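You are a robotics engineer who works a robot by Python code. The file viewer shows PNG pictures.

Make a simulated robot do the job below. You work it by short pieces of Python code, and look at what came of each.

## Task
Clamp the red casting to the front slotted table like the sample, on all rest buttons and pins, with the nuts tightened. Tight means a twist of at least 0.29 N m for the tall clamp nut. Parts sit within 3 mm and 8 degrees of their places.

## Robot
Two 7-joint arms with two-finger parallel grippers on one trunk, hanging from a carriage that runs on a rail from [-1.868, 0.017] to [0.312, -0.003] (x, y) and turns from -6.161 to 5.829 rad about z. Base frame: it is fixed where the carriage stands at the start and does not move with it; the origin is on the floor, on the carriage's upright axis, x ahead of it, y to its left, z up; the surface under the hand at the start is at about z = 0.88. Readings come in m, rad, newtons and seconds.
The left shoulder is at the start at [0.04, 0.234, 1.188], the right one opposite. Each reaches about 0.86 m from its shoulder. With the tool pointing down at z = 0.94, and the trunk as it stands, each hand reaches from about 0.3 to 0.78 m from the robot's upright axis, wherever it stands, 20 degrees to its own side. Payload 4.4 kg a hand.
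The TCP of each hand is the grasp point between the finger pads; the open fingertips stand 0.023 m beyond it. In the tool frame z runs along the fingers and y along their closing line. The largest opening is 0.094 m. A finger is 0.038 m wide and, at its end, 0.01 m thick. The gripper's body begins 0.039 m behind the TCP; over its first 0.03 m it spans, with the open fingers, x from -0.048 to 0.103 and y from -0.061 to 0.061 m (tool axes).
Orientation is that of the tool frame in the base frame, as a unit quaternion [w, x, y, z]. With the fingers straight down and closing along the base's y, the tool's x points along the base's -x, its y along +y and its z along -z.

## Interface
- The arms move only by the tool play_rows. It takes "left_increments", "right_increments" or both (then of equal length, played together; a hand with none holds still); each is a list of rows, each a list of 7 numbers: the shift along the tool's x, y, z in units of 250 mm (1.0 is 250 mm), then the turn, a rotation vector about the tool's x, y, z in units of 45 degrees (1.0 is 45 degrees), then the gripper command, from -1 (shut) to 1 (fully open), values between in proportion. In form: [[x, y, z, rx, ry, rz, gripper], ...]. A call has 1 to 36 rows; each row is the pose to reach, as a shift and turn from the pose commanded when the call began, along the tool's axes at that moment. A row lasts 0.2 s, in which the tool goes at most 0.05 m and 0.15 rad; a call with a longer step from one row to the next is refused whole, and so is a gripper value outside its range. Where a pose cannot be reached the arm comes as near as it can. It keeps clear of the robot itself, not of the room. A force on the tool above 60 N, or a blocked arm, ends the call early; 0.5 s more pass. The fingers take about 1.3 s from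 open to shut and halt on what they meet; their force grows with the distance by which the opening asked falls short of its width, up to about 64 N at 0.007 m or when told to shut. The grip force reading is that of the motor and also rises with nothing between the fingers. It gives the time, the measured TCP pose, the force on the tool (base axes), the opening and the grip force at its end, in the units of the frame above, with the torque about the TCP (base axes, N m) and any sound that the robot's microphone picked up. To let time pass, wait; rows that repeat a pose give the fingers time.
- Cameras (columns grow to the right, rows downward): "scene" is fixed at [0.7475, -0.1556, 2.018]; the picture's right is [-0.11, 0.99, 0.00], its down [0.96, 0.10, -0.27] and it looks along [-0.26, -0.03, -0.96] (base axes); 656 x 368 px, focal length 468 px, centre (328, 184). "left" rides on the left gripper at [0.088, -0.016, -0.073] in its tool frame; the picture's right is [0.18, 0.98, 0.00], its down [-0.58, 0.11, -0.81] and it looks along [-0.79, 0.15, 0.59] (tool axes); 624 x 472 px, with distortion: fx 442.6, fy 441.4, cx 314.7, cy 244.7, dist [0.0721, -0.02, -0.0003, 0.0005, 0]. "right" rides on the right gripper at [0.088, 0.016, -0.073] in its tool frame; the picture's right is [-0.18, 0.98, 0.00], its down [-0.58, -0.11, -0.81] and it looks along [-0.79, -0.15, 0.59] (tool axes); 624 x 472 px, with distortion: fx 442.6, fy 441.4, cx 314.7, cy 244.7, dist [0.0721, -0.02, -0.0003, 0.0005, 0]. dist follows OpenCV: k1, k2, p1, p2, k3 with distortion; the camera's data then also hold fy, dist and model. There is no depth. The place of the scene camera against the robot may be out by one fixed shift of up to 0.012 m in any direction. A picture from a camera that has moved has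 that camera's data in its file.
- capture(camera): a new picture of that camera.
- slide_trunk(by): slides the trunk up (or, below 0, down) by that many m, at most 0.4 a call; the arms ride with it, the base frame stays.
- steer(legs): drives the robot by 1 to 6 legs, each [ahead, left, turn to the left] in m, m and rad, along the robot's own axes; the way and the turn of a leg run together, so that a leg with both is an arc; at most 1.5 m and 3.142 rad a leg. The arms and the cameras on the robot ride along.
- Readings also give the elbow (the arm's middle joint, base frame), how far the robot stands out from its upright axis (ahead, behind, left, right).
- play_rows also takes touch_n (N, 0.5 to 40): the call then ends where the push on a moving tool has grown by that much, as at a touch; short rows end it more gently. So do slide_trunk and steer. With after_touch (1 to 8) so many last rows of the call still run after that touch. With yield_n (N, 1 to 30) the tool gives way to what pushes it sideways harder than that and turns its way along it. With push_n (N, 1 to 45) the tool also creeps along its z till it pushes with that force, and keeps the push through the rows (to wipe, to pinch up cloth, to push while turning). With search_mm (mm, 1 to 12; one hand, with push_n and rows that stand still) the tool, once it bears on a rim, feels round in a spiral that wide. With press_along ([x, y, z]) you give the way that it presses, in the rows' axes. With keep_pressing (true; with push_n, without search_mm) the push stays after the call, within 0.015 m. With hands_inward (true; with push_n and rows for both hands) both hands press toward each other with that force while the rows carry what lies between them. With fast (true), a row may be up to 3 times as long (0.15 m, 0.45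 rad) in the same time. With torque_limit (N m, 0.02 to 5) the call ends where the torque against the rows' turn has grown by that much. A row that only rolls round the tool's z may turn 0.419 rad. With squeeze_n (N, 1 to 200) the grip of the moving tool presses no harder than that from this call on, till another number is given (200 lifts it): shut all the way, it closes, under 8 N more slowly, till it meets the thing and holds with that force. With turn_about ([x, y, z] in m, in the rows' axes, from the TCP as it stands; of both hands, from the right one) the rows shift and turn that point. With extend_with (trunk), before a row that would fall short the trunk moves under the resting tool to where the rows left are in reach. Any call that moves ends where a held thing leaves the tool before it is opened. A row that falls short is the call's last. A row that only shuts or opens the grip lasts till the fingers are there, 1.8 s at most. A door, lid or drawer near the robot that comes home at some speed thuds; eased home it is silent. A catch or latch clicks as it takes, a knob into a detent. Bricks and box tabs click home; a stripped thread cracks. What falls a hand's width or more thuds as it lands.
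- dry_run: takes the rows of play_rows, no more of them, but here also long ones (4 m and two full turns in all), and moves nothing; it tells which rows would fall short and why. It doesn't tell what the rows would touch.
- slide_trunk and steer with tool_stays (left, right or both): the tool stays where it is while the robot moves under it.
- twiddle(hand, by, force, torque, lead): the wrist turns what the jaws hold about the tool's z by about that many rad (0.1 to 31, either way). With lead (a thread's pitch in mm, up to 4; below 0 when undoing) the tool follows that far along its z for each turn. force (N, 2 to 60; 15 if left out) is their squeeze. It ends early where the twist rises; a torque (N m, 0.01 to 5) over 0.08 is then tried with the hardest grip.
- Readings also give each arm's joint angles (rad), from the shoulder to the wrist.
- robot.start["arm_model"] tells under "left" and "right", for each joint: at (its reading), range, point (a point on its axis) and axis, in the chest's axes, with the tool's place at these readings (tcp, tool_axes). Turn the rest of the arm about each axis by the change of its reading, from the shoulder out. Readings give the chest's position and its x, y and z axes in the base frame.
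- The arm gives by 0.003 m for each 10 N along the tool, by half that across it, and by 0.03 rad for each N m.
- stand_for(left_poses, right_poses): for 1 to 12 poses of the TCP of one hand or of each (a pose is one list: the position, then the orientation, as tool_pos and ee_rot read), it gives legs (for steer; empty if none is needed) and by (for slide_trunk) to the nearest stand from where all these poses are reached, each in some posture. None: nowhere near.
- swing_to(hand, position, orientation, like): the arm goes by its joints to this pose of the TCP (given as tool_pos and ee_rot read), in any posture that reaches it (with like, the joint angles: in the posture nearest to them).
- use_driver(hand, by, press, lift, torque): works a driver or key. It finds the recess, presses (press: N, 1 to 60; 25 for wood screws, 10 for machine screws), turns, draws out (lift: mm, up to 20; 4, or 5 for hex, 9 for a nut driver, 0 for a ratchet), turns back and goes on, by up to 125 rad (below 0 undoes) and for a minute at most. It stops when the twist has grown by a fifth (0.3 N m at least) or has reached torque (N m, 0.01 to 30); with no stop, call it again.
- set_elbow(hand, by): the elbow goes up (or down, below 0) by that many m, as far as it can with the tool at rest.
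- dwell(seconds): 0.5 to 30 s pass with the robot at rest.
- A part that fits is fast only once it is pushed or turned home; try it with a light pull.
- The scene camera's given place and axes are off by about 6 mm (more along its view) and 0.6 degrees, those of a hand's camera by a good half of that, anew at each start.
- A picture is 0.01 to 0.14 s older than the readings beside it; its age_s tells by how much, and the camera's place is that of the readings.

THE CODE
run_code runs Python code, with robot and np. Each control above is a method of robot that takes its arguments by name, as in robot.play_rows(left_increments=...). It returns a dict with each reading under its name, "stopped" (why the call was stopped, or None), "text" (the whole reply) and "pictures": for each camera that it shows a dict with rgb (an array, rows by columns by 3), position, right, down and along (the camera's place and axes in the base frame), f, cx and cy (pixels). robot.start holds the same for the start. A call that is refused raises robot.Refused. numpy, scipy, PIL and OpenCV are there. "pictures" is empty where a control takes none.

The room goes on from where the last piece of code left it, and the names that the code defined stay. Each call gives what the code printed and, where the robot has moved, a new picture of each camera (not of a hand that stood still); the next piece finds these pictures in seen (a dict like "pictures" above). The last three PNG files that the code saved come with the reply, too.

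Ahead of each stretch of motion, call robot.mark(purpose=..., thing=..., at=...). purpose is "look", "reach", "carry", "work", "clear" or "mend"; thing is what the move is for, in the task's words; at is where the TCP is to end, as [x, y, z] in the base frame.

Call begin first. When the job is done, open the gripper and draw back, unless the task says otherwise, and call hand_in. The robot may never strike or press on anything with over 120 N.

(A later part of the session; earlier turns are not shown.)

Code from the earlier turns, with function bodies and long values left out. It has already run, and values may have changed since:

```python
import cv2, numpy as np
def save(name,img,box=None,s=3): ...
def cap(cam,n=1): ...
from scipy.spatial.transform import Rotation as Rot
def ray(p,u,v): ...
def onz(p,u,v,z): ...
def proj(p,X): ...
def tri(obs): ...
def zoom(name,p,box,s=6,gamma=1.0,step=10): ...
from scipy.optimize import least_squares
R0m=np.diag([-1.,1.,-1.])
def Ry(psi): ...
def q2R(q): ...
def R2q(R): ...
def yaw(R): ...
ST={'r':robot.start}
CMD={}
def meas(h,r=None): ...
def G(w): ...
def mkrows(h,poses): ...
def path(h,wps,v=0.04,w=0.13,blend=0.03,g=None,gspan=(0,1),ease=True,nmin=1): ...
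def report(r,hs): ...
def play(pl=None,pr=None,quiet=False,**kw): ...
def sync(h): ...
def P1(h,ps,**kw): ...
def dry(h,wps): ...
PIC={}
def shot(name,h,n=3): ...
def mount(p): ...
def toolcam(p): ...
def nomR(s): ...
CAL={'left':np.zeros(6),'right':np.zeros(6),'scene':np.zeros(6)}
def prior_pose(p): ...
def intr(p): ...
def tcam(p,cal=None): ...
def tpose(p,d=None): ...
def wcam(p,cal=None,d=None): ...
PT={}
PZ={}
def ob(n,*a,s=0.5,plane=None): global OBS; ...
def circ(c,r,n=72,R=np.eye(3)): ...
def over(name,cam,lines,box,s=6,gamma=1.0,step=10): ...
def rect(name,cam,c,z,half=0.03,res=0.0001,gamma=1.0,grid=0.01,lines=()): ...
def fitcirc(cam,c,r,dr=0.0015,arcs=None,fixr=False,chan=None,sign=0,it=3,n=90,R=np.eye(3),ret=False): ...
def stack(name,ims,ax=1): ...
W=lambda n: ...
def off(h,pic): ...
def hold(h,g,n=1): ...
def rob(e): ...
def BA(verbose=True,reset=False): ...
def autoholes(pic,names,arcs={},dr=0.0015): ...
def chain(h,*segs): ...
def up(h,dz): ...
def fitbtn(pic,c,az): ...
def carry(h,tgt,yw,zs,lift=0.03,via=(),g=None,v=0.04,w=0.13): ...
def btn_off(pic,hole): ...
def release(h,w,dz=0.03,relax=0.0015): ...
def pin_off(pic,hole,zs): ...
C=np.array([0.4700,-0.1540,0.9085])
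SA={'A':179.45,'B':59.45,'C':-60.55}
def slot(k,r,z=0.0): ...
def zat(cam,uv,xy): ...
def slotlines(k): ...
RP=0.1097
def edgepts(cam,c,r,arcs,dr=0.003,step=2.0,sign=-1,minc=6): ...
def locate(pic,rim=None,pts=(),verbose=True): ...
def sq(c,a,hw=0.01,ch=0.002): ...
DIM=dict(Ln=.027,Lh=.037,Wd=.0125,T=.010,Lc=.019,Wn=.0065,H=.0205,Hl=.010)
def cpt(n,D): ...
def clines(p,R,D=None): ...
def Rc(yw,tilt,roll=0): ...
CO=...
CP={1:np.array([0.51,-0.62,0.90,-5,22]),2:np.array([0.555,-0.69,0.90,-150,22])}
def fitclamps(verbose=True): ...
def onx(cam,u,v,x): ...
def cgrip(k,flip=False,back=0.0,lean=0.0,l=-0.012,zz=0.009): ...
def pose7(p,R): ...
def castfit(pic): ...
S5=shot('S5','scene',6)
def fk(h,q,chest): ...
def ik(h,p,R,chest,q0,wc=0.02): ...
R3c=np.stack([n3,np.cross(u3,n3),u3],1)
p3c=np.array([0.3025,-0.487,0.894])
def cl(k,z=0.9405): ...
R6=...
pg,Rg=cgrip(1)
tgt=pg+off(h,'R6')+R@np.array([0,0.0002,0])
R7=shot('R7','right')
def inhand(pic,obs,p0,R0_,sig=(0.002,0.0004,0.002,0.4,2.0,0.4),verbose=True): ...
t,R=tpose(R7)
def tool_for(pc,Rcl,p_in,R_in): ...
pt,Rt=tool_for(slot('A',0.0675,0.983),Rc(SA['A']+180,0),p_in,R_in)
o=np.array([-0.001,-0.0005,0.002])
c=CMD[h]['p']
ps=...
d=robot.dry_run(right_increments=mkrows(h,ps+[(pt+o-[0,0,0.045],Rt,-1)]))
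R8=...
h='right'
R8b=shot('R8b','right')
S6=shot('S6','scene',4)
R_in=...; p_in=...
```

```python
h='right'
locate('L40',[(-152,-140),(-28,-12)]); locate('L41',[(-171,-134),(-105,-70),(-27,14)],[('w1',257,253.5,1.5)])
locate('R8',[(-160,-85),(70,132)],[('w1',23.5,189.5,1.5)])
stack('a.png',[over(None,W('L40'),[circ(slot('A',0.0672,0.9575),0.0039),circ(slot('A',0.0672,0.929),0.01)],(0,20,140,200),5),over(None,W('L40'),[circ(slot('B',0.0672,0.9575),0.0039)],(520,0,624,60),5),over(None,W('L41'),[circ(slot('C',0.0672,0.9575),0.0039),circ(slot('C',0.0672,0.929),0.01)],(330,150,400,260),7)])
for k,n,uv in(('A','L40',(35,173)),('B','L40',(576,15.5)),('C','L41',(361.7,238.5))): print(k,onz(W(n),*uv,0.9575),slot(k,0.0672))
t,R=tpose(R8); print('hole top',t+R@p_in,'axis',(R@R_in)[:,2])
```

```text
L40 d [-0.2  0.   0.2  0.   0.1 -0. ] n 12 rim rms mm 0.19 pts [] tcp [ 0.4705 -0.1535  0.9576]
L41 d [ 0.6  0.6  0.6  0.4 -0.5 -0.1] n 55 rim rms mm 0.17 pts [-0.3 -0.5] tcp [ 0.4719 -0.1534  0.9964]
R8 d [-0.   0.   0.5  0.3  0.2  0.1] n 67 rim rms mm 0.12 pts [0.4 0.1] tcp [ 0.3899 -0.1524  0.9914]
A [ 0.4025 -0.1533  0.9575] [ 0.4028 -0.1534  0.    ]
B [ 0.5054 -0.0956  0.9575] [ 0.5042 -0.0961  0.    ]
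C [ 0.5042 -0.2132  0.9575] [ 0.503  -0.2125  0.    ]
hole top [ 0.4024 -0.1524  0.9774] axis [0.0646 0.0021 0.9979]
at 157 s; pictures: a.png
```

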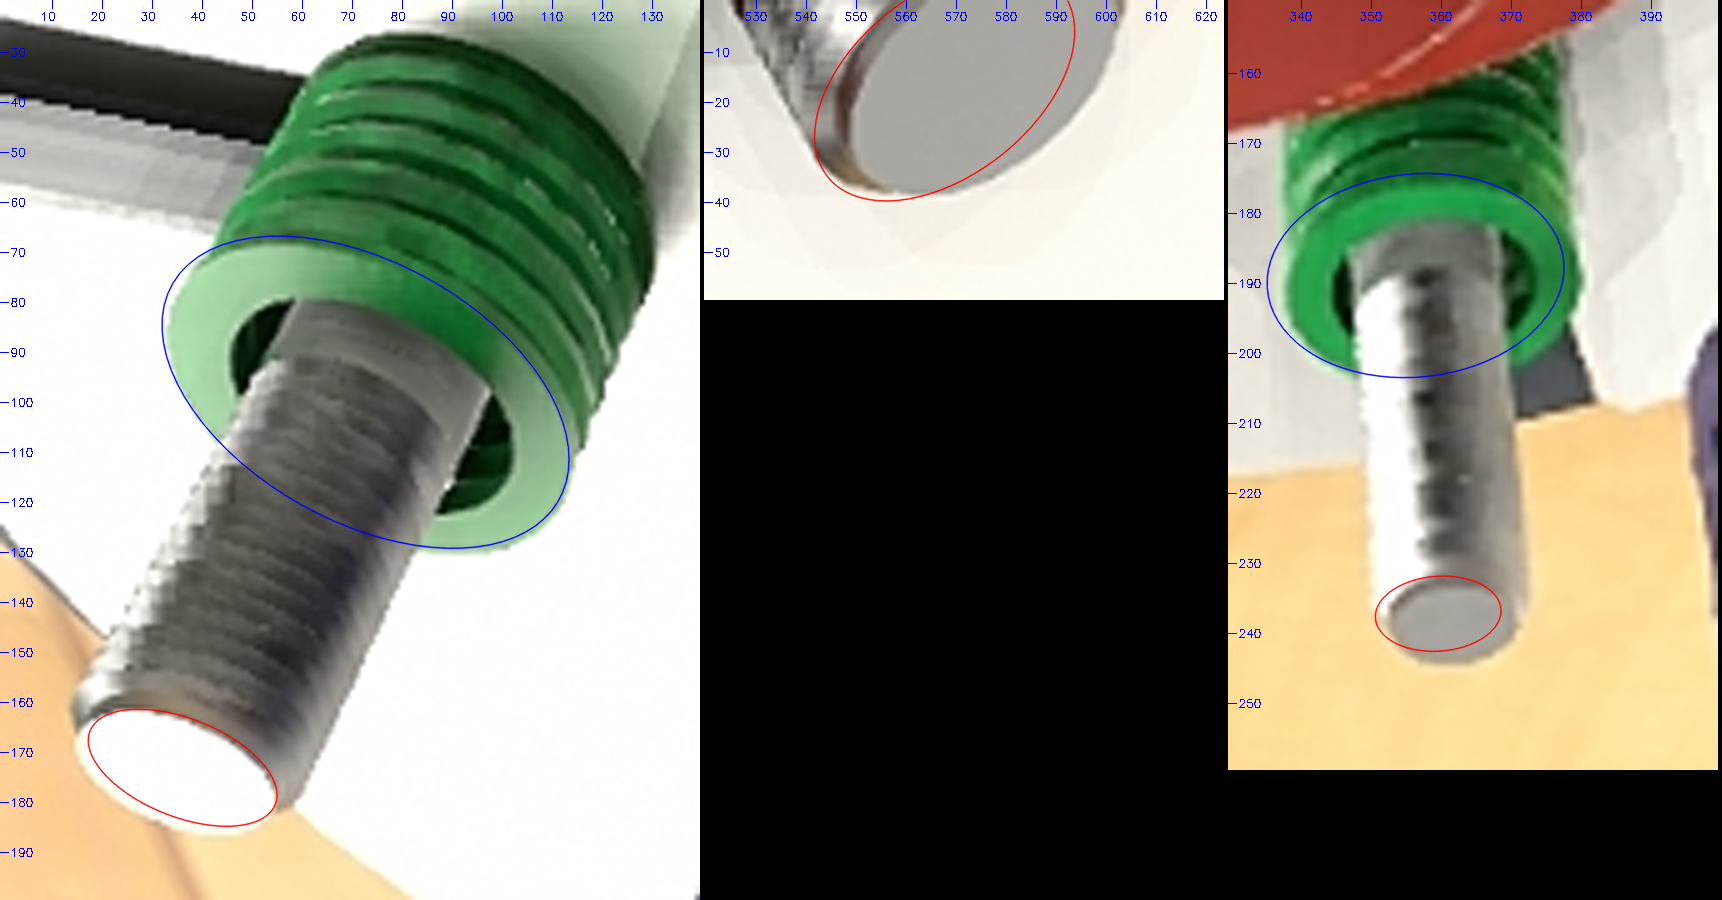

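```python
h='right'
BT={'A':np.array([0.4025,-0.1533]),'B':np.array([0.5052,-0.0955]),'C':np.array([0.5040,-0.2130])}
def cmd_for(h,pic,pt,Rt):
    """command pose that brings the true tool to (pt,Rt), from the offsets seen at pic"""
    t,R=tpose(PIC[pic]); c=PIC[pic]['cmd']; return pt+c['p']-t,Rt@R.T@c['R']
Rcl=Rc(SA['A']+180,0)
w1_=cmd_for(h,'R8',*tool_for(np.r_[BT['A'],0.9745],Rcl,p_in,R_in)); w2_=cmd_for(h,'R8',*tool_for(np.r_[BT['A'],0.937],Rcl,p_in,R_in))
print(w1_[0]-CMD[h]['p'])
ps=chain(h,lambda:path(h,[w1_],v=0.005,w=0.035,ease=False),lambda:path(h,[w2_],v=0.005,ease=False))
r=P1(h,ps,touch_n=7)
R9=shot('R9','right')
zoom('a.png',R9,(220,0,420,285),4.2,0.5,step=10)
t,R=tpose(R9); print('hole top',t+R@p_in,'axis',(R@R_in)[:,2])
```

```text
[-0.0008 -0.0009 -0.0038]
right pos [ 0.389  -0.1538  0.957 ] yaw -0.3 tilt [ 3.09 -0.01] err_mm [-0.   1.   3.7] F [-0.2, -0.1, -0.9] T [0.01, -0.05, 0.02] gap 0.0274 gf 63.6
t 159.4 stopped: stopped in row 10 (right hand): the force on the tool changed by as much as was asked; the commanded pose now lies on the row's line, as far along as the tool got | right joints allow a turn about the tool's z of: [1.571, -4.538] / stopped in row 10 (right hand): the force on the tool changed by as much as was asked; the commanded pose now lies on the row's line, as far along as the tool got
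hole top [ 0.4017 -0.154   0.9436] axis [ 0.0035 -0.0038  1.    ]
at 159 s; pictures: scene, right, a.png
```

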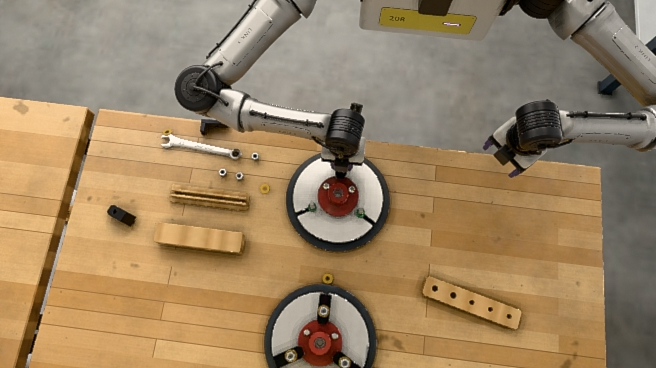

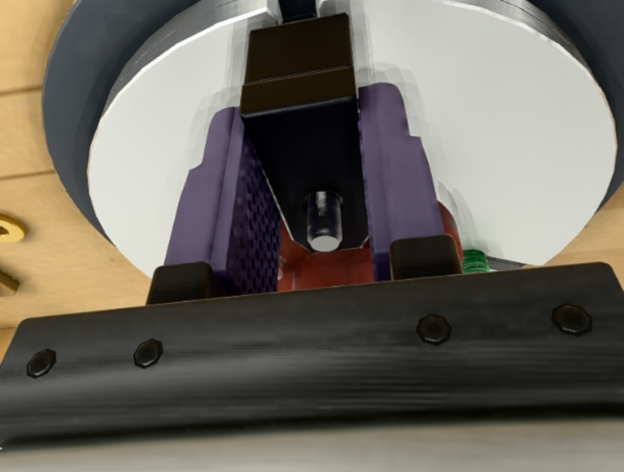

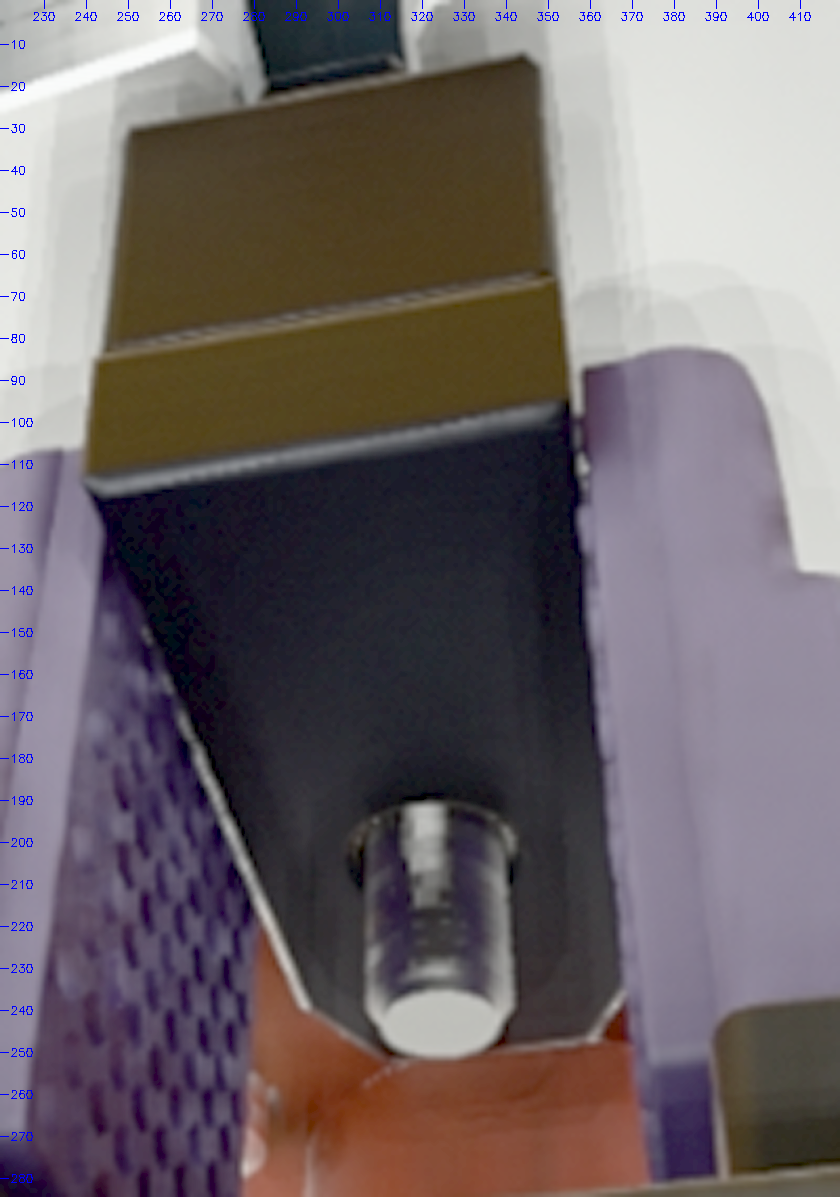

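```python
h='right'
robot.mark(purpose='clear',thing='first clamp',at=[0.389,-0.154,0.995])
P1(h,chain(h,lambda:[(up(h,-0.0008),CMD[h]['R'],G(0.042))],lambda:path(h,[(up(h,0.04),None)],v=0.02,ease=False)),quiet=True)
R10=shot('R10','right')
zoom('a.png',R10,(220,0,420,285),4.2,0.5,step=10)
def Rtilt(psi,th): return Rot.from_euler('z',psi,degrees=True).as_matrix()@Rot.from_euler('y',-th,degrees=True).as_matrix()@R0m
print(Rtilt(2,90))
wp=[((0.29,-0.47,0.975),Rtilt(2,10)),((0.27,-0.492,0.95),Rtilt(2,45)),((0.262,-0.492,0.915),Rtilt(2,80)),((0.262,-0.492,0.902),Rtilt(2,90)),((0.29,-0.492,0.902),Rtilt(2,90)),((0.28,-0.492,0.94),Rtilt(2,90)),((0.30,-0.47,1.02),Rtilt(5,45)),(slot('C',0.072,1.02),Ry(29.45)),(slot('C',0.072,0.955),Ry(29.45))]
for n in(4,5,7,9): dry(h,wp[:n])
```

```text
[[-0.     -0.0349  0.9994]
 [-0.      0.9994  0.0349]
 [-1.      0.     -0.    ]]
right hand would fall short: row 4 (row 4: joint 2, 3 at its end (1 is at the shoulder); short by 0.008 m and 0.087 rad; another posture of the arm reaches the last pose; with extend_with the robot looks for a place from which the rows are in reach)
right hand would fall short: row 4, 5 (row 4: joint 2, 3 at its end (1 is at the shoulder); short by 0.008 m and 0.087 rad; another posture of the arm reaches the last pose; with extend_with the robot looks for a place from which the rows are in reach)
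right hand would fall short: row 4, 5 (row 4: joint 2, 3 at its end (1 is at the shoulder); short by 0.008 m and 0.087 rad; another posture of the arm reaches the last pose; with extend_with the robot looks for a place from which the rows are in reach)
right hand would fall short: row 4, 5 (row 4: joint 2, 3 at its end (1 is at the shoulder); short by 0.008 m and 0.087 rad; another posture of the arm reaches the last pose; with extend_with the robot looks for a place from which the rows are in reach)
at 161 s; pictures: scene, right, a.png
```

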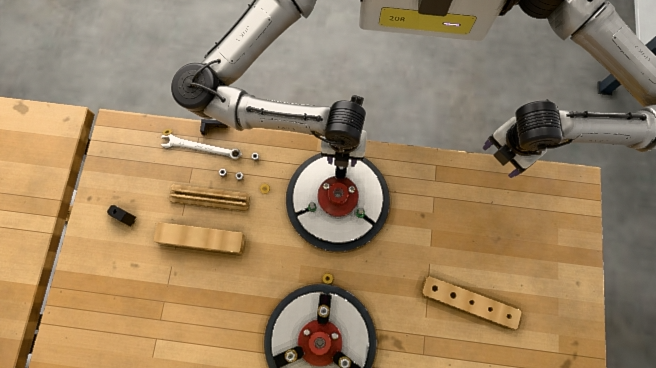

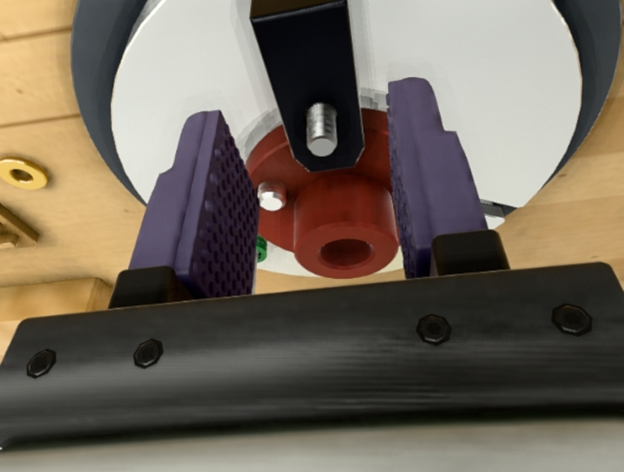

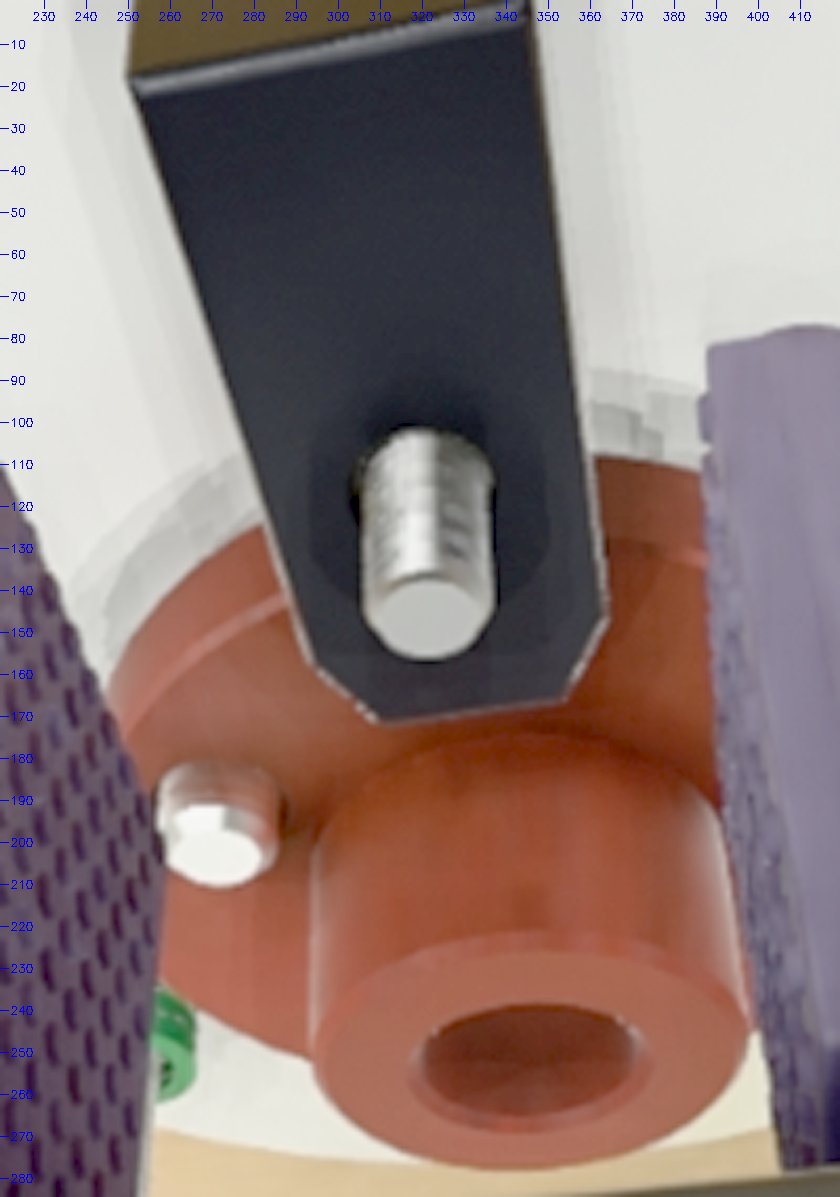

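```python
h='right'
def Rup(psi,th): return Rtilt(psi,th)@np.diag([-1,-1,1.])
look=((0.29,-0.47,0.975),Rtilt(2,10))
for th in(90,86,82,78):
    print('th',th,end=': '); dry(h,[look,((0.275,-0.492,0.94),Rtilt(2,50)),((0.272,-0.492,0.905),Rtilt(2,th)),((0.29,-0.492,0.902),Rtilt(2,th))])
print('high first',end=': '); dry(h,[((0.38,-0.40,1.03),Rtilt(2,45)),((0.36,-0.49,1.03),Rtilt(2,90)),((0.272,-0.492,1.0),Rtilt(2,90)),((0.272,-0.492,0.902),Rtilt(2,90)),((0.29,-0.492,0.902),Rtilt(2,90))])
print('low first',end=': '); dry(h,[((0.28,-0.40,0.96),Rtilt(2,20)),((0.26,-0.40,0.902),Rtilt(2,90)),((0.27,-0.492,0.902),Rtilt(2,90)),((0.29,-0.492,0.902),Rtilt(2,90))])
print('cam up',end=': '); dry(h,[((0.33,-0.35,1.0),Ry(90)),((0.30,-0.49,1.0),Rup(2,10)),((0.27,-0.492,0.95),Rup(2,50)),((0.27,-0.492,0.902),Rup(2,90)),((0.29,-0.492,0.902),Rup(2,90))])
```

```text
th 90: right hand would fall short: row 3, 4 (row 3: joint 2, 3 at its end (1 is at the shoulder); short by 0.006 m and 0.105 rad; another posture of the arm reaches the last pose; with extend_with the robot looks for a place from which the rows are in reach)
th 86: right hand would fall short: row 3, 4 (row 3: joint 2, 3 at its end (1 is at the shoulder); short by 0.003 m and 0.035 rad; another posture of the arm reaches the last pose; with extend_with the robot looks for a place from which the rows are in reach)
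th 82: right hand would fall short: row 4 (row 4: joint 2, 3 at its end (1 is at the shoulder); short by 0.01 m and 0.0 rad; another posture of the arm reaches the last pose; with extend_with the robot looks for a place from which the rows are in reach)
th 78: right hand would fall short: row 4 (row 4: joint 3 at its end (1 is at the shoulder); short by 0.015 m and 0.0 rad; another posture of the arm reaches the last pose; with extend_with the robot looks for a place from which the rows are in reach)
high first: right hand would fall short: row 1, 2, 3, 4, 5 (row 1: joint 4 at its end (1 is at the shoulder); short by 0.098 m and 0.297 rad; another posture of the arm reaches the last pose; with extend_with the robot looks for a place from which the rows are in reach)
low first: right hand would fall short: row 1, 2, 3, 4 (row 1: joint 4 at its end (1 is at the shoulder); short by 0.155 m and 0.175 rad; another posture of the arm reaches the last pose; with extend_with the robot looks for a place from which the rows are in reach)
cam up: right hand would fall short: row 2, 3 (row 2: joint 6, 7 at its end (1 is at the shoulder); short by 0.011 m and 0.384 rad; another posture of the arm reaches the last pose; with extend_with the robot looks for a place from which the rows are in reach)
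at 161 s; pictures: scene
```

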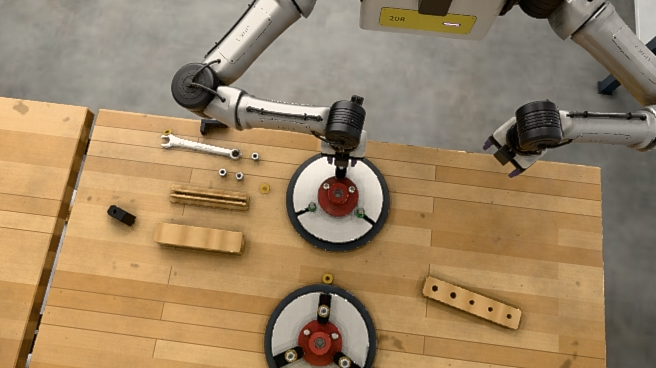

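```python
h='right'
wp=[((0.29,-0.47,0.975),Rtilt(2,10)),((0.27,-0.492,0.95),Rtilt(2,45)),((0.262,-0.492,0.915),Rtilt(2,80)),((0.262,-0.492,0.902),Rtilt(2,90)),((0.29,-0.492,0.902),Rtilt(2,90)),((0.28,-0.492,0.94),Rtilt(2,90)),((0.30,-0.47,1.02),Rtilt(5,45)),(slot('C',0.072,1.02),Ry(29.45)),(slot('C',0.072,0.955),Ry(29.45))]
for dx in(0.06,0.10,0.14,0.18):
    print(dx,end=': '); dry(h,[(np.array(p)+[dx,0,0],R) for p,R in wp])
q=np.array(ST['r']['right_joint angles'])
for cx in(-0.10,-0.14,-0.18):
    qq=q.copy()
    for p,R in wp[:5]:
        qq,e,m,pts=ik('right',np.array(p),R,np.array([cx,0,1.19]),qq,wc=0.03)
    print(cx,np.round(qq,2),round(e,3),round(m,2),np.round(pts[3],2),np.round(pts[5],2))
```

```text
0.06: every row is in reach
0.1: every row is in reach
0.14: every row is in reach
0.18: every row is in reach
-0.1 [ 1.16  1.55 -2.16  2.   -1.33 -1.05  2.65] 0.0 0.35 [-0.04 -0.61  1.16] [ 0.13 -0.5   0.9 ]
-0.14 [ 0.96  1.49 -1.88  1.93 -1.28 -0.98  2.64] 0.0 0.36 [-0.06 -0.61  1.15] [ 0.13 -0.5   0.9 ]
-0.18 [ 0.82  1.43 -1.65  1.85 -1.25 -0.89  2.63] 0.0 0.38 [-0.08 -0.6   1.13] [ 0.13 -0.5   0.9 ]
at 161 s; pictures: scene
```

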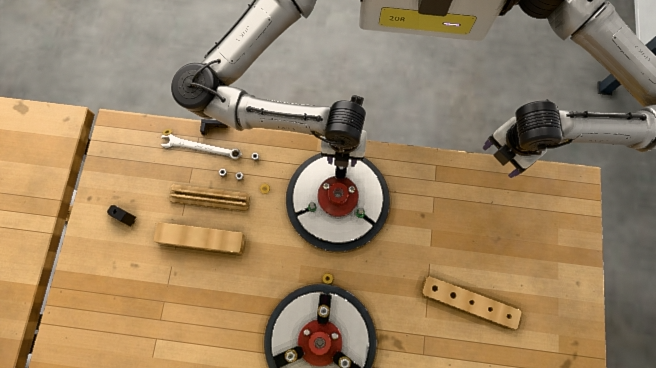

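```python
h='right'
robot.mark(purpose='reach',thing='clamp lying on its side',at=[0.289,-0.492,0.902])
def drive(dx):
    p0={k:meas(k)[0] for k in CMD}; b0=np.array(ST['r']['robot x, y, heading'])
    r=robot.steer(legs=[[dx,0,0]]); ST['r']=r; b1=np.array(r['robot x, y, heading'])
    print(b0,b1,r['stopped'])
    for k in CMD:
        Rz=Rot.from_euler('z',b1[2]-b0[2]).as_matrix(); CMD[k]['p']=np.r_[b1[:2],0]+Rz@(CMD[k]['p']-np.r_[b0[:2],0]); CMD[k]['R']=Rz@CMD[k]['R']
    report(r,list(CMD)); return r
drive(-0.10)
r=P1(h,path(h,[((0.285,-0.47,0.985),Rtilt(2,10)),((0.28,-0.485,0.972),Rtilt(2,15))],g=G(0.088),blend=0.03))
R11=shot('R11','right')
over('a.png',W('R11'),clines(p3c,R3c),(100,0,560,290),3.4,0.5,step=20)
```

```text
[ 0.0005 -0.0002  0.007 ] [-0.1017  0.0007 -0.004 ] None
left pos [0.2686 0.1999 1.06  ] yaw -44.9 tilt [0.41 0.08] err_mm [-1.4  3.1  0. ] F [0.3, -0.2, 0.3] T [-0.02, -0.02, -0.02] gap 0.0707 gf 0.1
right pos [ 0.2867 -0.1536  0.9958] yaw -0.2 tilt [3.09 0.11] err_mm [ 1.6  3.6 -0.4] F [0.0, -0.1, -0.4] T [-0.02, -0.03, 0.03] gap 0.0424 gf 0.0
t 162.6 stopped: None | 
right pos [ 0.2876 -0.4799  0.9705] yaw 2.6 tilt [14.54  0.91] err_mm [ 7.6  5.1 -1.5] F [-0.2, 0.5, -0.1] T [-0.02, 0.02, -0.01] gap 0.0883 gf 0.0
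t 165.1 stopped: None | right joints allow a turn about the tool's z of: [2.443, -3.491]
at 165 s; pictures: scene, right, left, a.png
```

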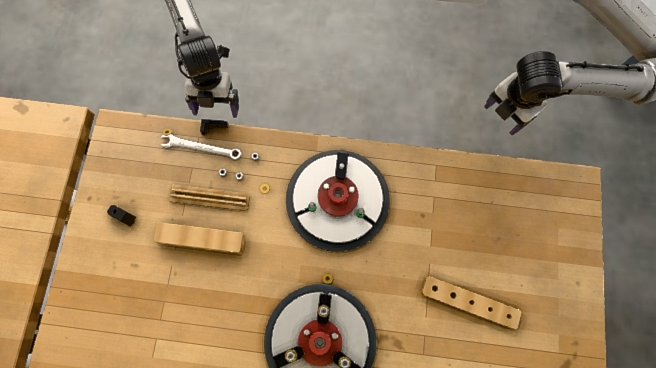

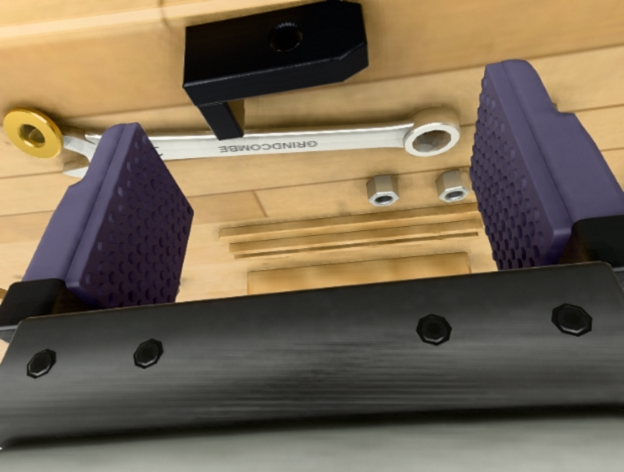

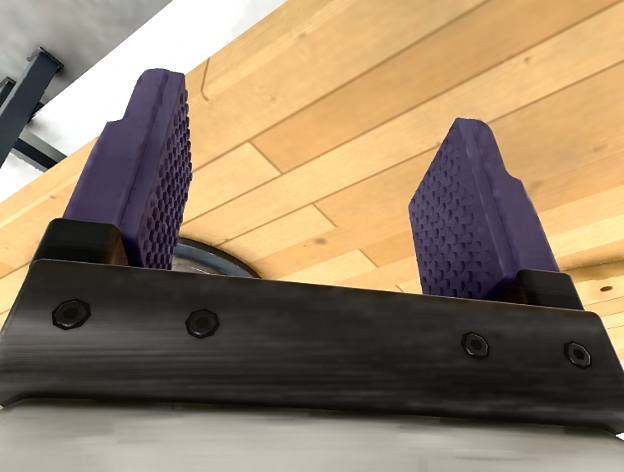

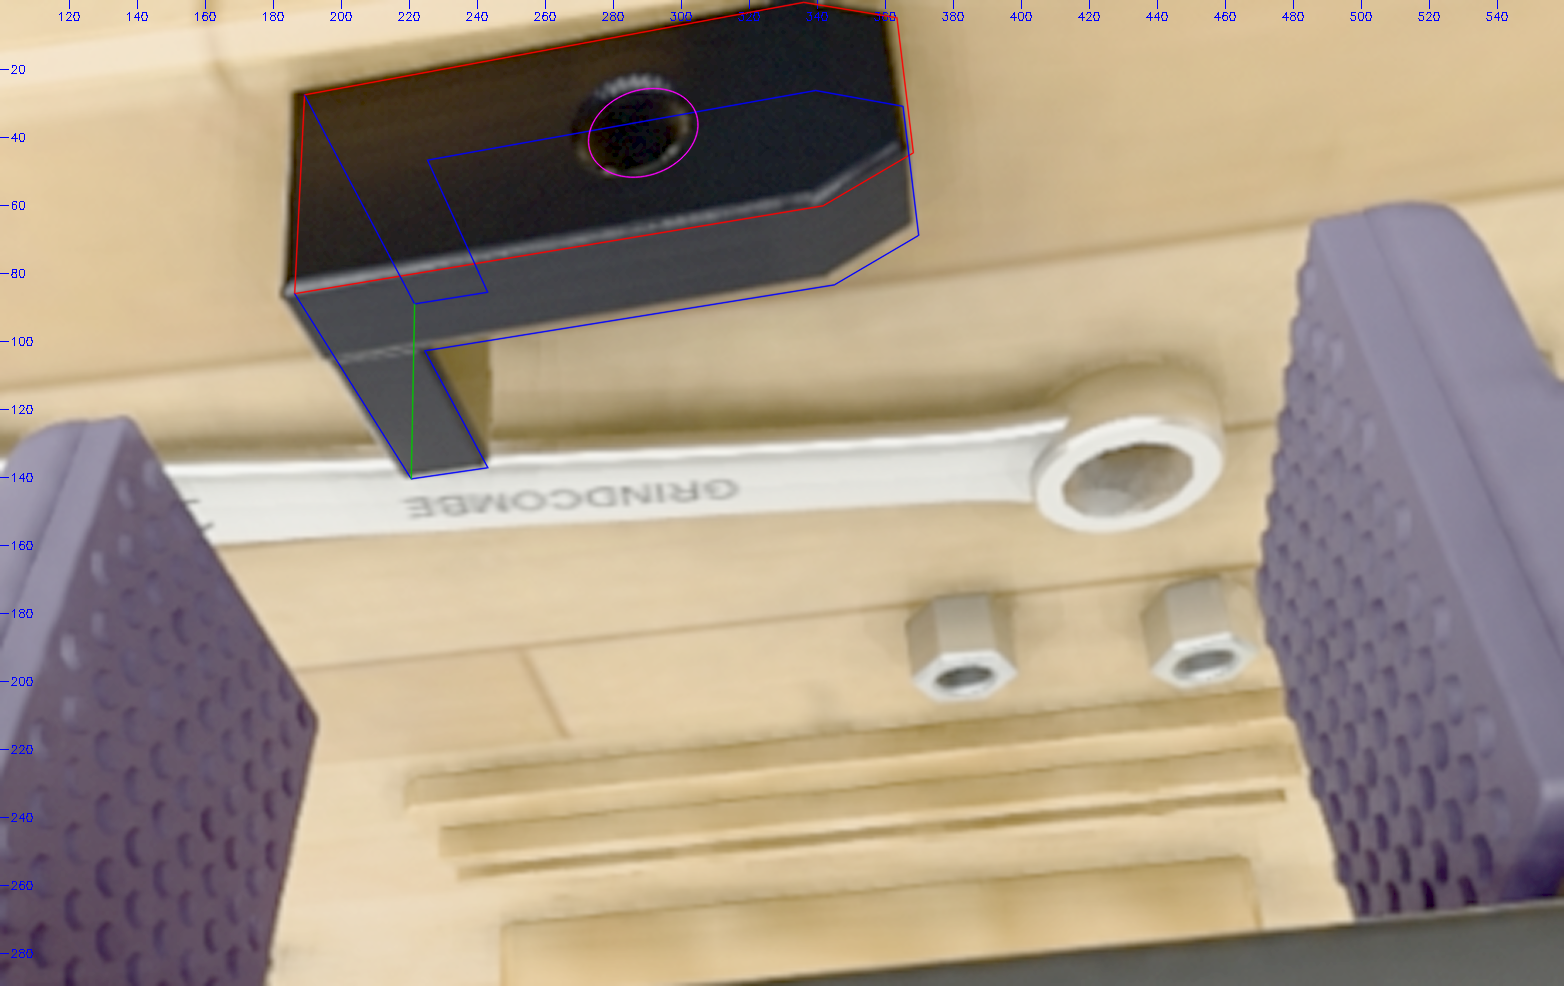

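```python
h='right'
ob('n1',('R11',383.3,198.3),s=0.7); ob('n2',('R11',454,194),s=0.7)
BA(False); print(PIC['R11']['d'],PT['n1'],PT['n2'],CAL['right'])
def R3of(a): 
    a=np.radians(a); n=np.array([np.cos(a),np.sin(a),0]); u=np.array([-n[1],n[0],0]); return np.stack([n,np.cross(u,n),u],1)
C3O=[('R11','htL',186,26.5),('R11','htR',183,85.5),('R11','ctR',340,57.5),('R11','ntR',365,42),('R11','nbR',368,65),('R11','cbR',342.5,80.5),('R11','hbR',219,140),('R11','hiR',243,135.5),('R11','oL',285.5,36.7)]
def fit3(obs,sz=0.0005):
    cams={n:W(n) for n,*_ in obs}
    def f(x): return np.r_[(x[2]-PZ['table']-0.014)/sz,np.concatenate([rob((proj(cams[n],x[:3]+R3of(x[3])@cpt(k,DIM))-(u,v))/1.2) for n,k,u,v in obs])]
    s=least_squares(f,np.r_[p3c,92],x_scale=[.001]*3+[1]); print(s.x,np.round(s.fun,1)); return s.x
x3=fit3(C3O)
def settrue(h,pic):
    t,R=tpose(PIC[pic]); CMD[h]['p']=t.copy(); CMD[h]['R']=R.copy(); PIC[pic]['cmd']=dict(CMD[h])
settrue(h,'R11')
R3c=R3of(x3[3]); p3c=x3[:3]; Rs=Rtilt(x3[3]-90,90)
mid=p3c+R3c@np.array([(DIM['Ln']-DIM['Lh'])/2,0,0]); print(mid)
pg3=np.r_[(mid-Rs[:,2]*(0.023-0.0098))[:2],PZ['table']+0.0212]; print(pg3)
ps=path(h,[(pg3+[-0.02,0,0.05],Rtilt(x3[3]-90,45)),(pg3+[-0.025,0,0.016],Rtilt(x3[3]-90,78)),(pg3+[-0.022,0,0.003],Rs)],g=G(0.084),v=0.03,w=0.11,blend=0.02)
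# clearance of finger corners and body to the bench edge
def clear_edge(ps):
    pts=[(x,0,0.023) for x in(-.019,.019)]+[(x,0,z) for x in(-.048,.103) for z in(-.039,-.069)]+[(0.115,0,-0.09),(0.019,0,-0.039)]
    m=1
    for p,R,g in ps:
        X=p+np.array(pts)@R.T; d=np.hypot(np.maximum(0.2955-X[:,0],0),np.maximum(X[:,2]-0.8806,0)); m=min(m,d.min())
    return m
print(len(ps),clear_edge(ps))
d=robot.dry_run(right_increments=mkrows(h,ps+[(pg3,Rs,0)])); print(d['text'])
```

```text
[-0.0001  0.0001 -0.0002 -0.      0.0001  0.0001] [ 0.4339 -0.4517  0.8932] [ 0.4387 -0.4083  0.8933] [-0.0013 -0.0003 -0.0028 -0.004   0.0018 -0.0009]
[ 0.3007 -0.4877  0.8943 93.0348] [-0.5  0.1  0.1 -0.  -0.  -0.9 -0.2  0.7 -0.8  0.1  0.7  0.4  0.3  0.3  0.1 -0.9  0.9  0.1 -0.4]
[ 0.301  -0.4928  0.8943]
[ 0.2878 -0.4935  0.9018]
13 0.008490631175027966
every row is in reach
at 165 s; pictures: scene
```

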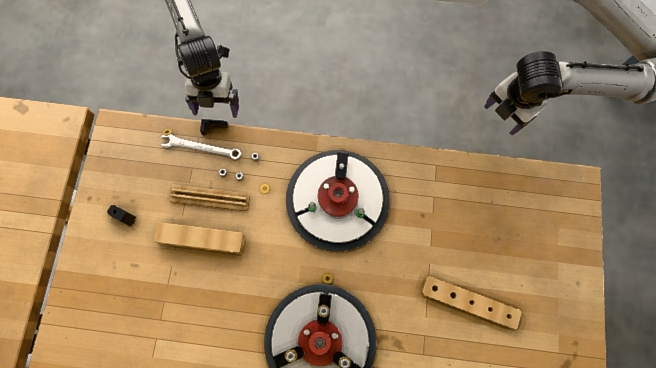

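```python
r=P1('right',ps)
print(r['right_joint angles'],r['right_elbow'])
R12=shot('R12','right')
over('a.png',W('R12'),clines(p3c,R3c)+[np.array([[0.2955,y,0.8806] for y in np.linspace(-0.56,-0.42,30)])],(100,0,560,290),3.4,0.5,step=20)
```

```text
right pos [ 0.2648 -0.4956  0.9046] yaw 113.5 tilt [57.2   3.32] err_mm [-1.  -2.1 -0.2] F [0.1, 0.4, -0.4] T [-0.01, -0.01, 0.0] gap 0.0842 gf 0.1
t 168.1 stopped: None | right joints allow a turn about the tool's z of: [0.175, -5.585]
[1.543, 1.602, -2.58, 2.005, -1.421, -1.054, 2.684] [-0.0573, -0.6066, 1.1703]
at 168 s; pictures: scene, right, a.png
```

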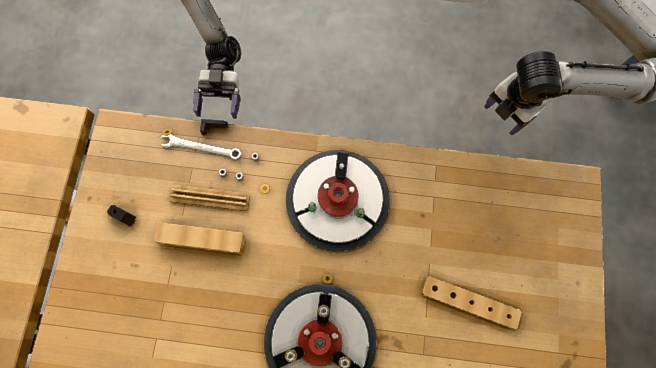

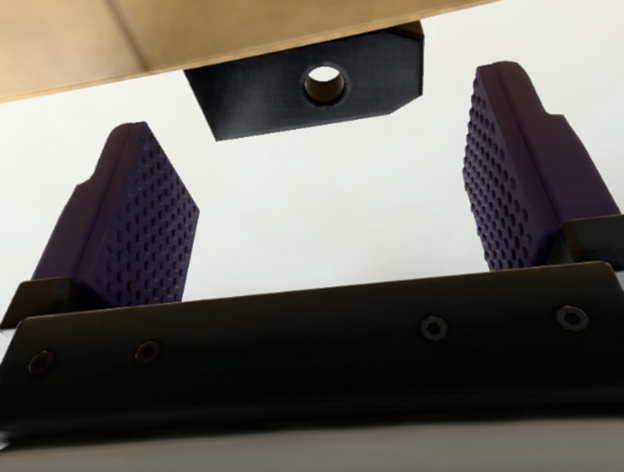

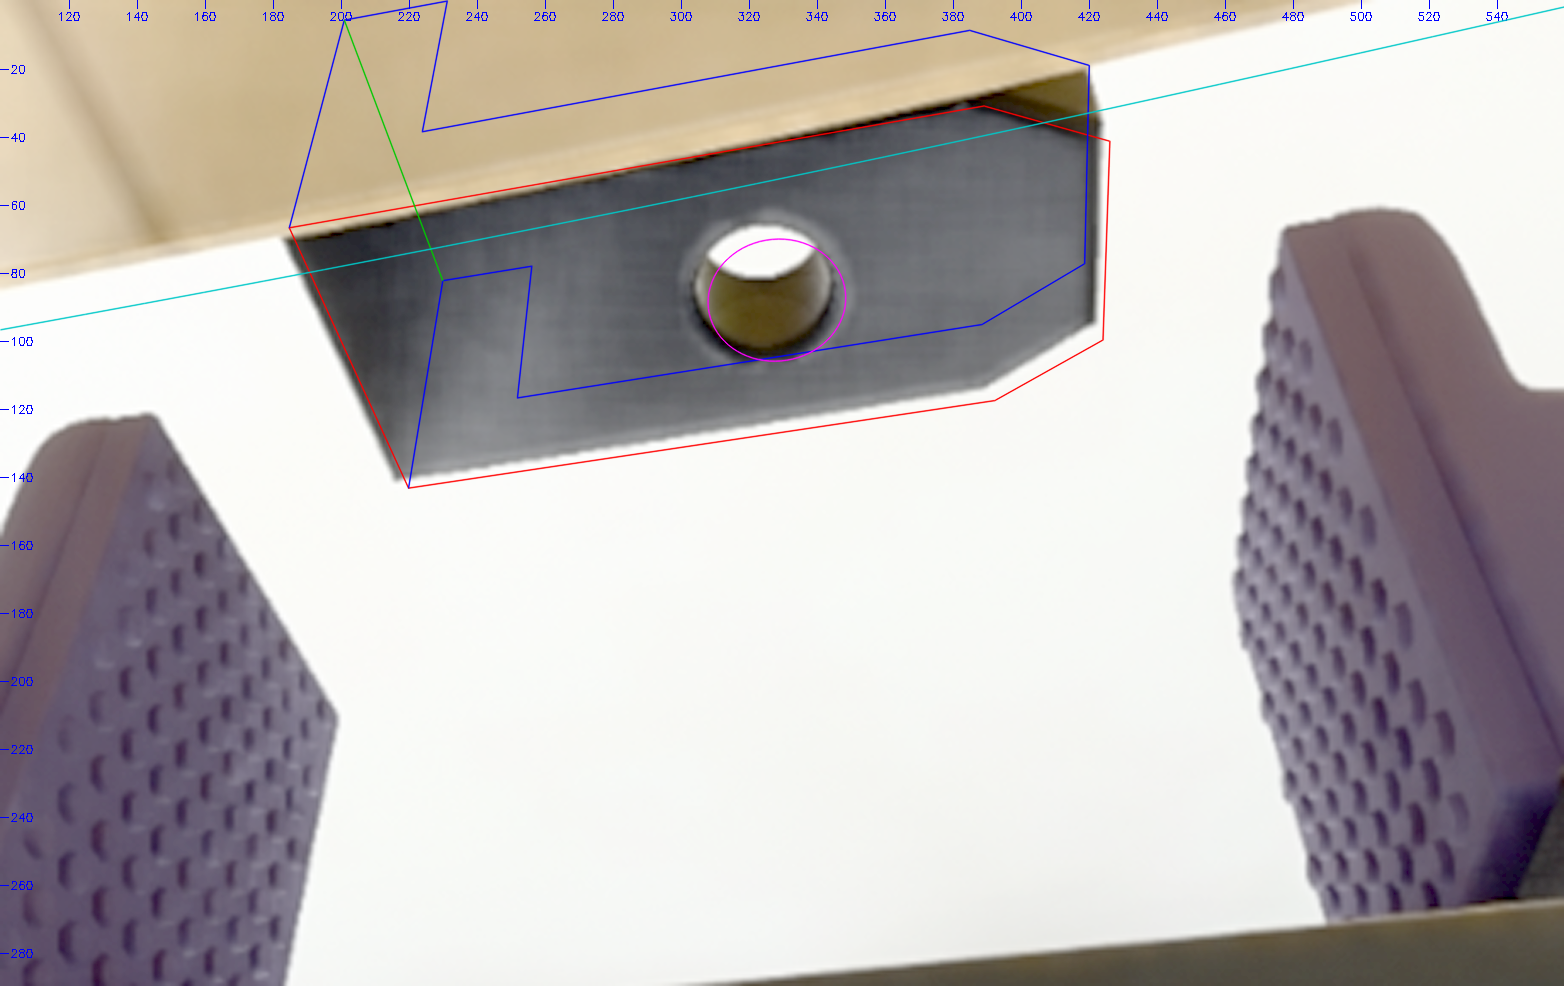

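```python
h='right'
t,R=tpose(R12); p0=R.T@(p3c-t); R0_=R.T@R3c; print(p0)
p_r,R_r=inhand('R12',[('htR',216,141),('ctR',389,113),('ntR',422,94),('ntL',423,37.5),('ctL',385,28),('oL',324.5,83.5)],p0,R0_,sig=(0.0012,0.0012,0.002,0.7,0.4,0.4))
mid_t=p_r+R_r@np.array([(DIM['Ln']-DIM['Lh'])/2,0,0]); print('mid in tool',mid_t)
# wanted: strap top 13 mm beyond TCP, centred in y, clamp centre 7 mm toward the camera
dt=mid_t-np.array([0.0072,0,0.0130]); print(dt,R@dt)
tgt=CMD[h]['p']+R@dt
ps=chain(h,lambda:path(h,[(tgt,None)],v=0.008,g=G(0.078)))
d=robot.dry_run(right_increments=mkrows(h,ps)); print(d['text'])
if 'every row' in d['text'] and abs(dt[0])<0.006:
    r=P1(h,ps,touch_n=8)
    R13=shot('R13','right'); zoom('a.png',R13,(100,0,560,290),3.4,0.5,step=20)
```

```text
[0.0109 0.0059 0.0363]
inhand [0.0119 0.0051 0.0372] rot [0.12 0.07 0.01] res [ 0.4 -1.   0.1  0.2 -0.8  0.8 -0.4 -0.9  0.2 -1.4  0.3  1.1]
mid in tool [ 0.0119 -0.      0.0371]
[ 0.0047 -0.      0.0241] [ 0.0241  0.0014 -0.0046]
every row is in reach
right pos [ 0.2894 -0.4928  0.9009] yaw 118.1 tilt [57.21  3.08] err_mm [-0.5 -0.7  0.7] F [-0.5, -0.2, -0.1] T [0.01, -0.01, 0.01] gap 0.0783 gf 0.0
t 170.3 stopped: None | right joints allow a turn about the tool's z of: [0.175, -5.585]
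at 170 s; pictures: scene, right, a.png
```

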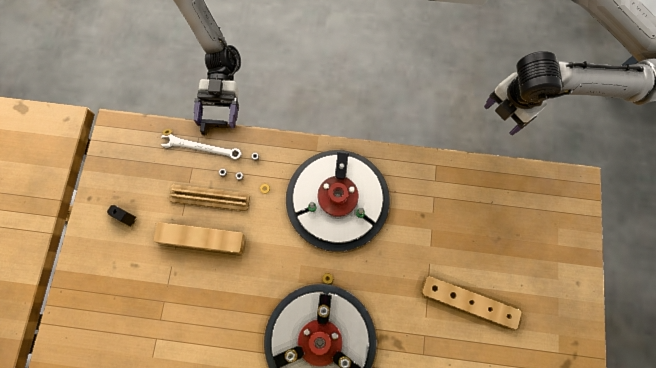

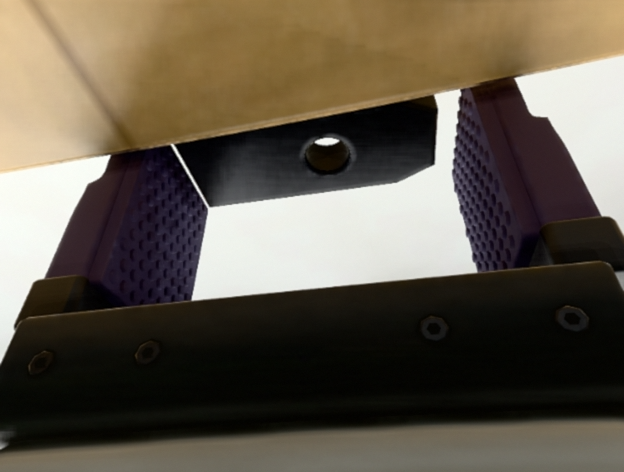

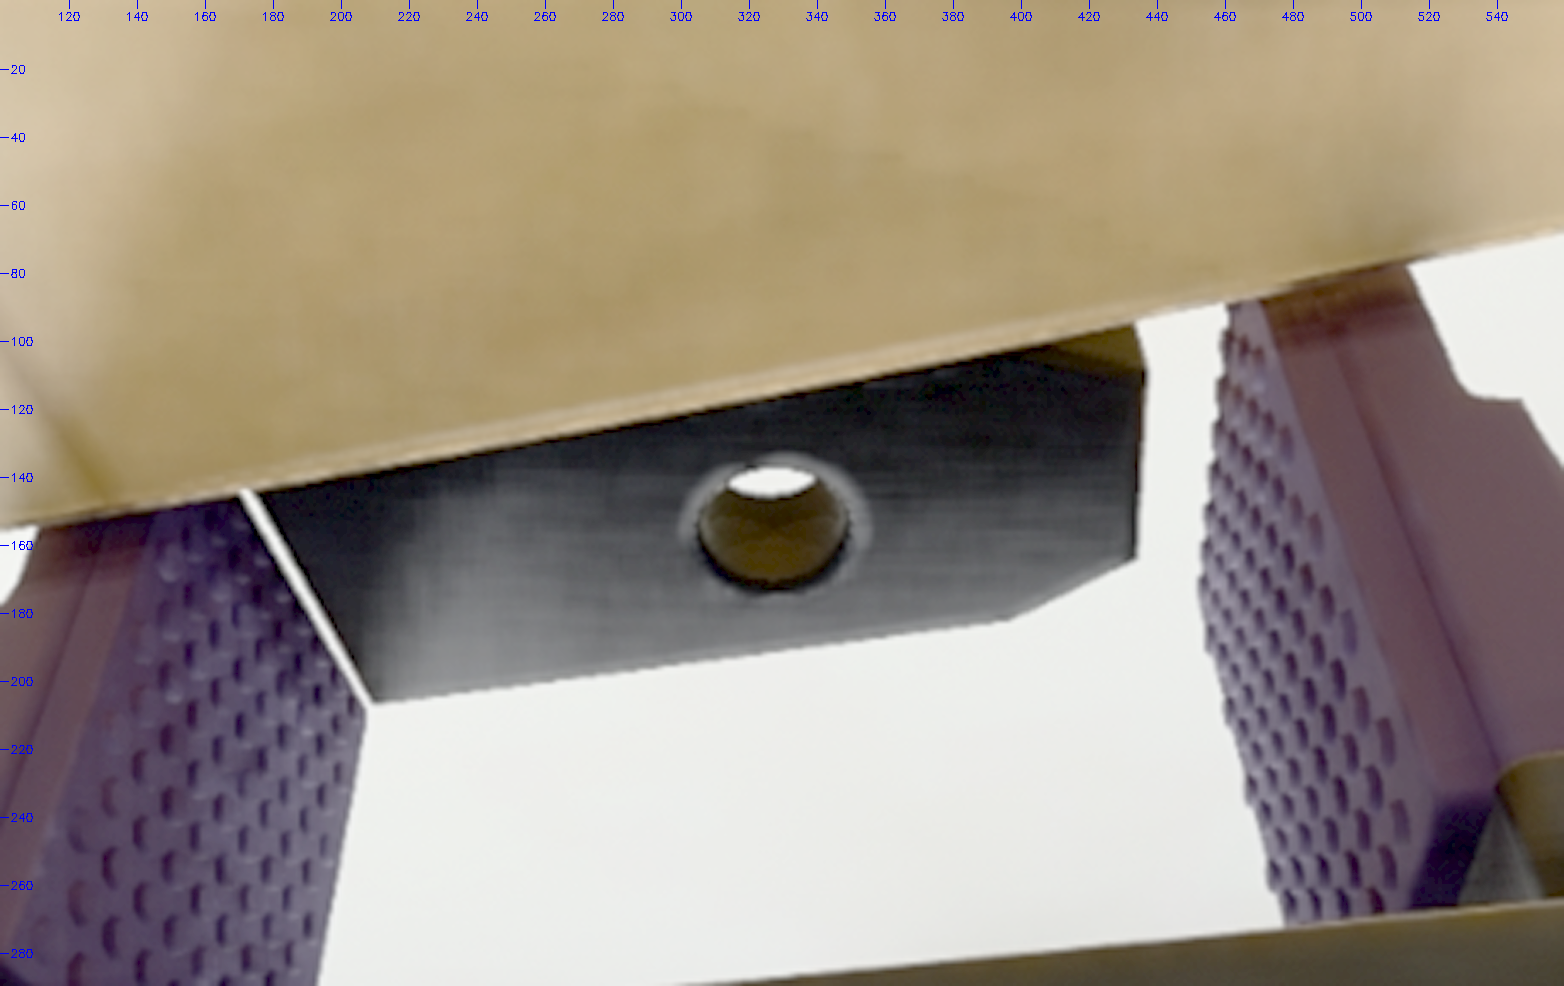

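```python
h='right'
p_r,R_r=inhand('R13',[('htR',209,207),('ctR',397,181.5),('ntR',434,164),('ntL',436.5,110),('oL',328,154)],np.array([0.0072,0.0051,0.013]),R0_,sig=(0.002,0.0012,0.002,0.7,0.4,0.4))
if 0.0115<p_r[2]<0.0148:
    r=P1(h,hold(h,-1),squeeze_n=50)
    R14=shot('R14','right')
    assert 0.062<r['right_finger_gap']<0.068
    robot.mark(purpose='carry',thing='clamp that lay on its side',at=list(slot('C',0.072,0.955)))
    r=P1(h,path(h,[(up(h,0.015),None)],v=0.008,ease=False))
    R15=shot('R15','right'); stack('a.png',[zoom(None,R14,(140,40,500,240),4,0.5,step=20),zoom(None,R15,(140,40,500,240),4,0.5,step=20)],0)
```

```text
inhand [0.0082 0.005  0.0119] rot [ 0.22 -0.02  0.07] res [ 0.5 -0.8  0.7 -0.2 -0.6  0.3  0.  -0.6 -0.2  0.5]
right pos [ 0.2893 -0.4929  0.901 ] yaw 118.1 tilt [57.21  3.08] err_mm [-0.6 -0.8  0.8] F [0.1, 0.1, 0.6] T [0.02, 0.01, 0.0] gap 0.0657 gf 48.9
t 171.2 stopped: None | right joints allow a turn about the tool's z of: [0.175, -5.585]
right pos [ 0.289  -0.4929  0.9151] yaw 113.3 tilt [57.22  3.  ] err_mm [-0.9 -0.8 -0.1] F [0.4, 0.0, -2.3] T [0.06, 0.04, -0.01] gap 0.0656 gf 48.6
t 172.2 stopped: None | right joints allow a turn about the tool's z of: [0.349, -5.585]
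at 172 s; pictures: scene, right, a.png
```

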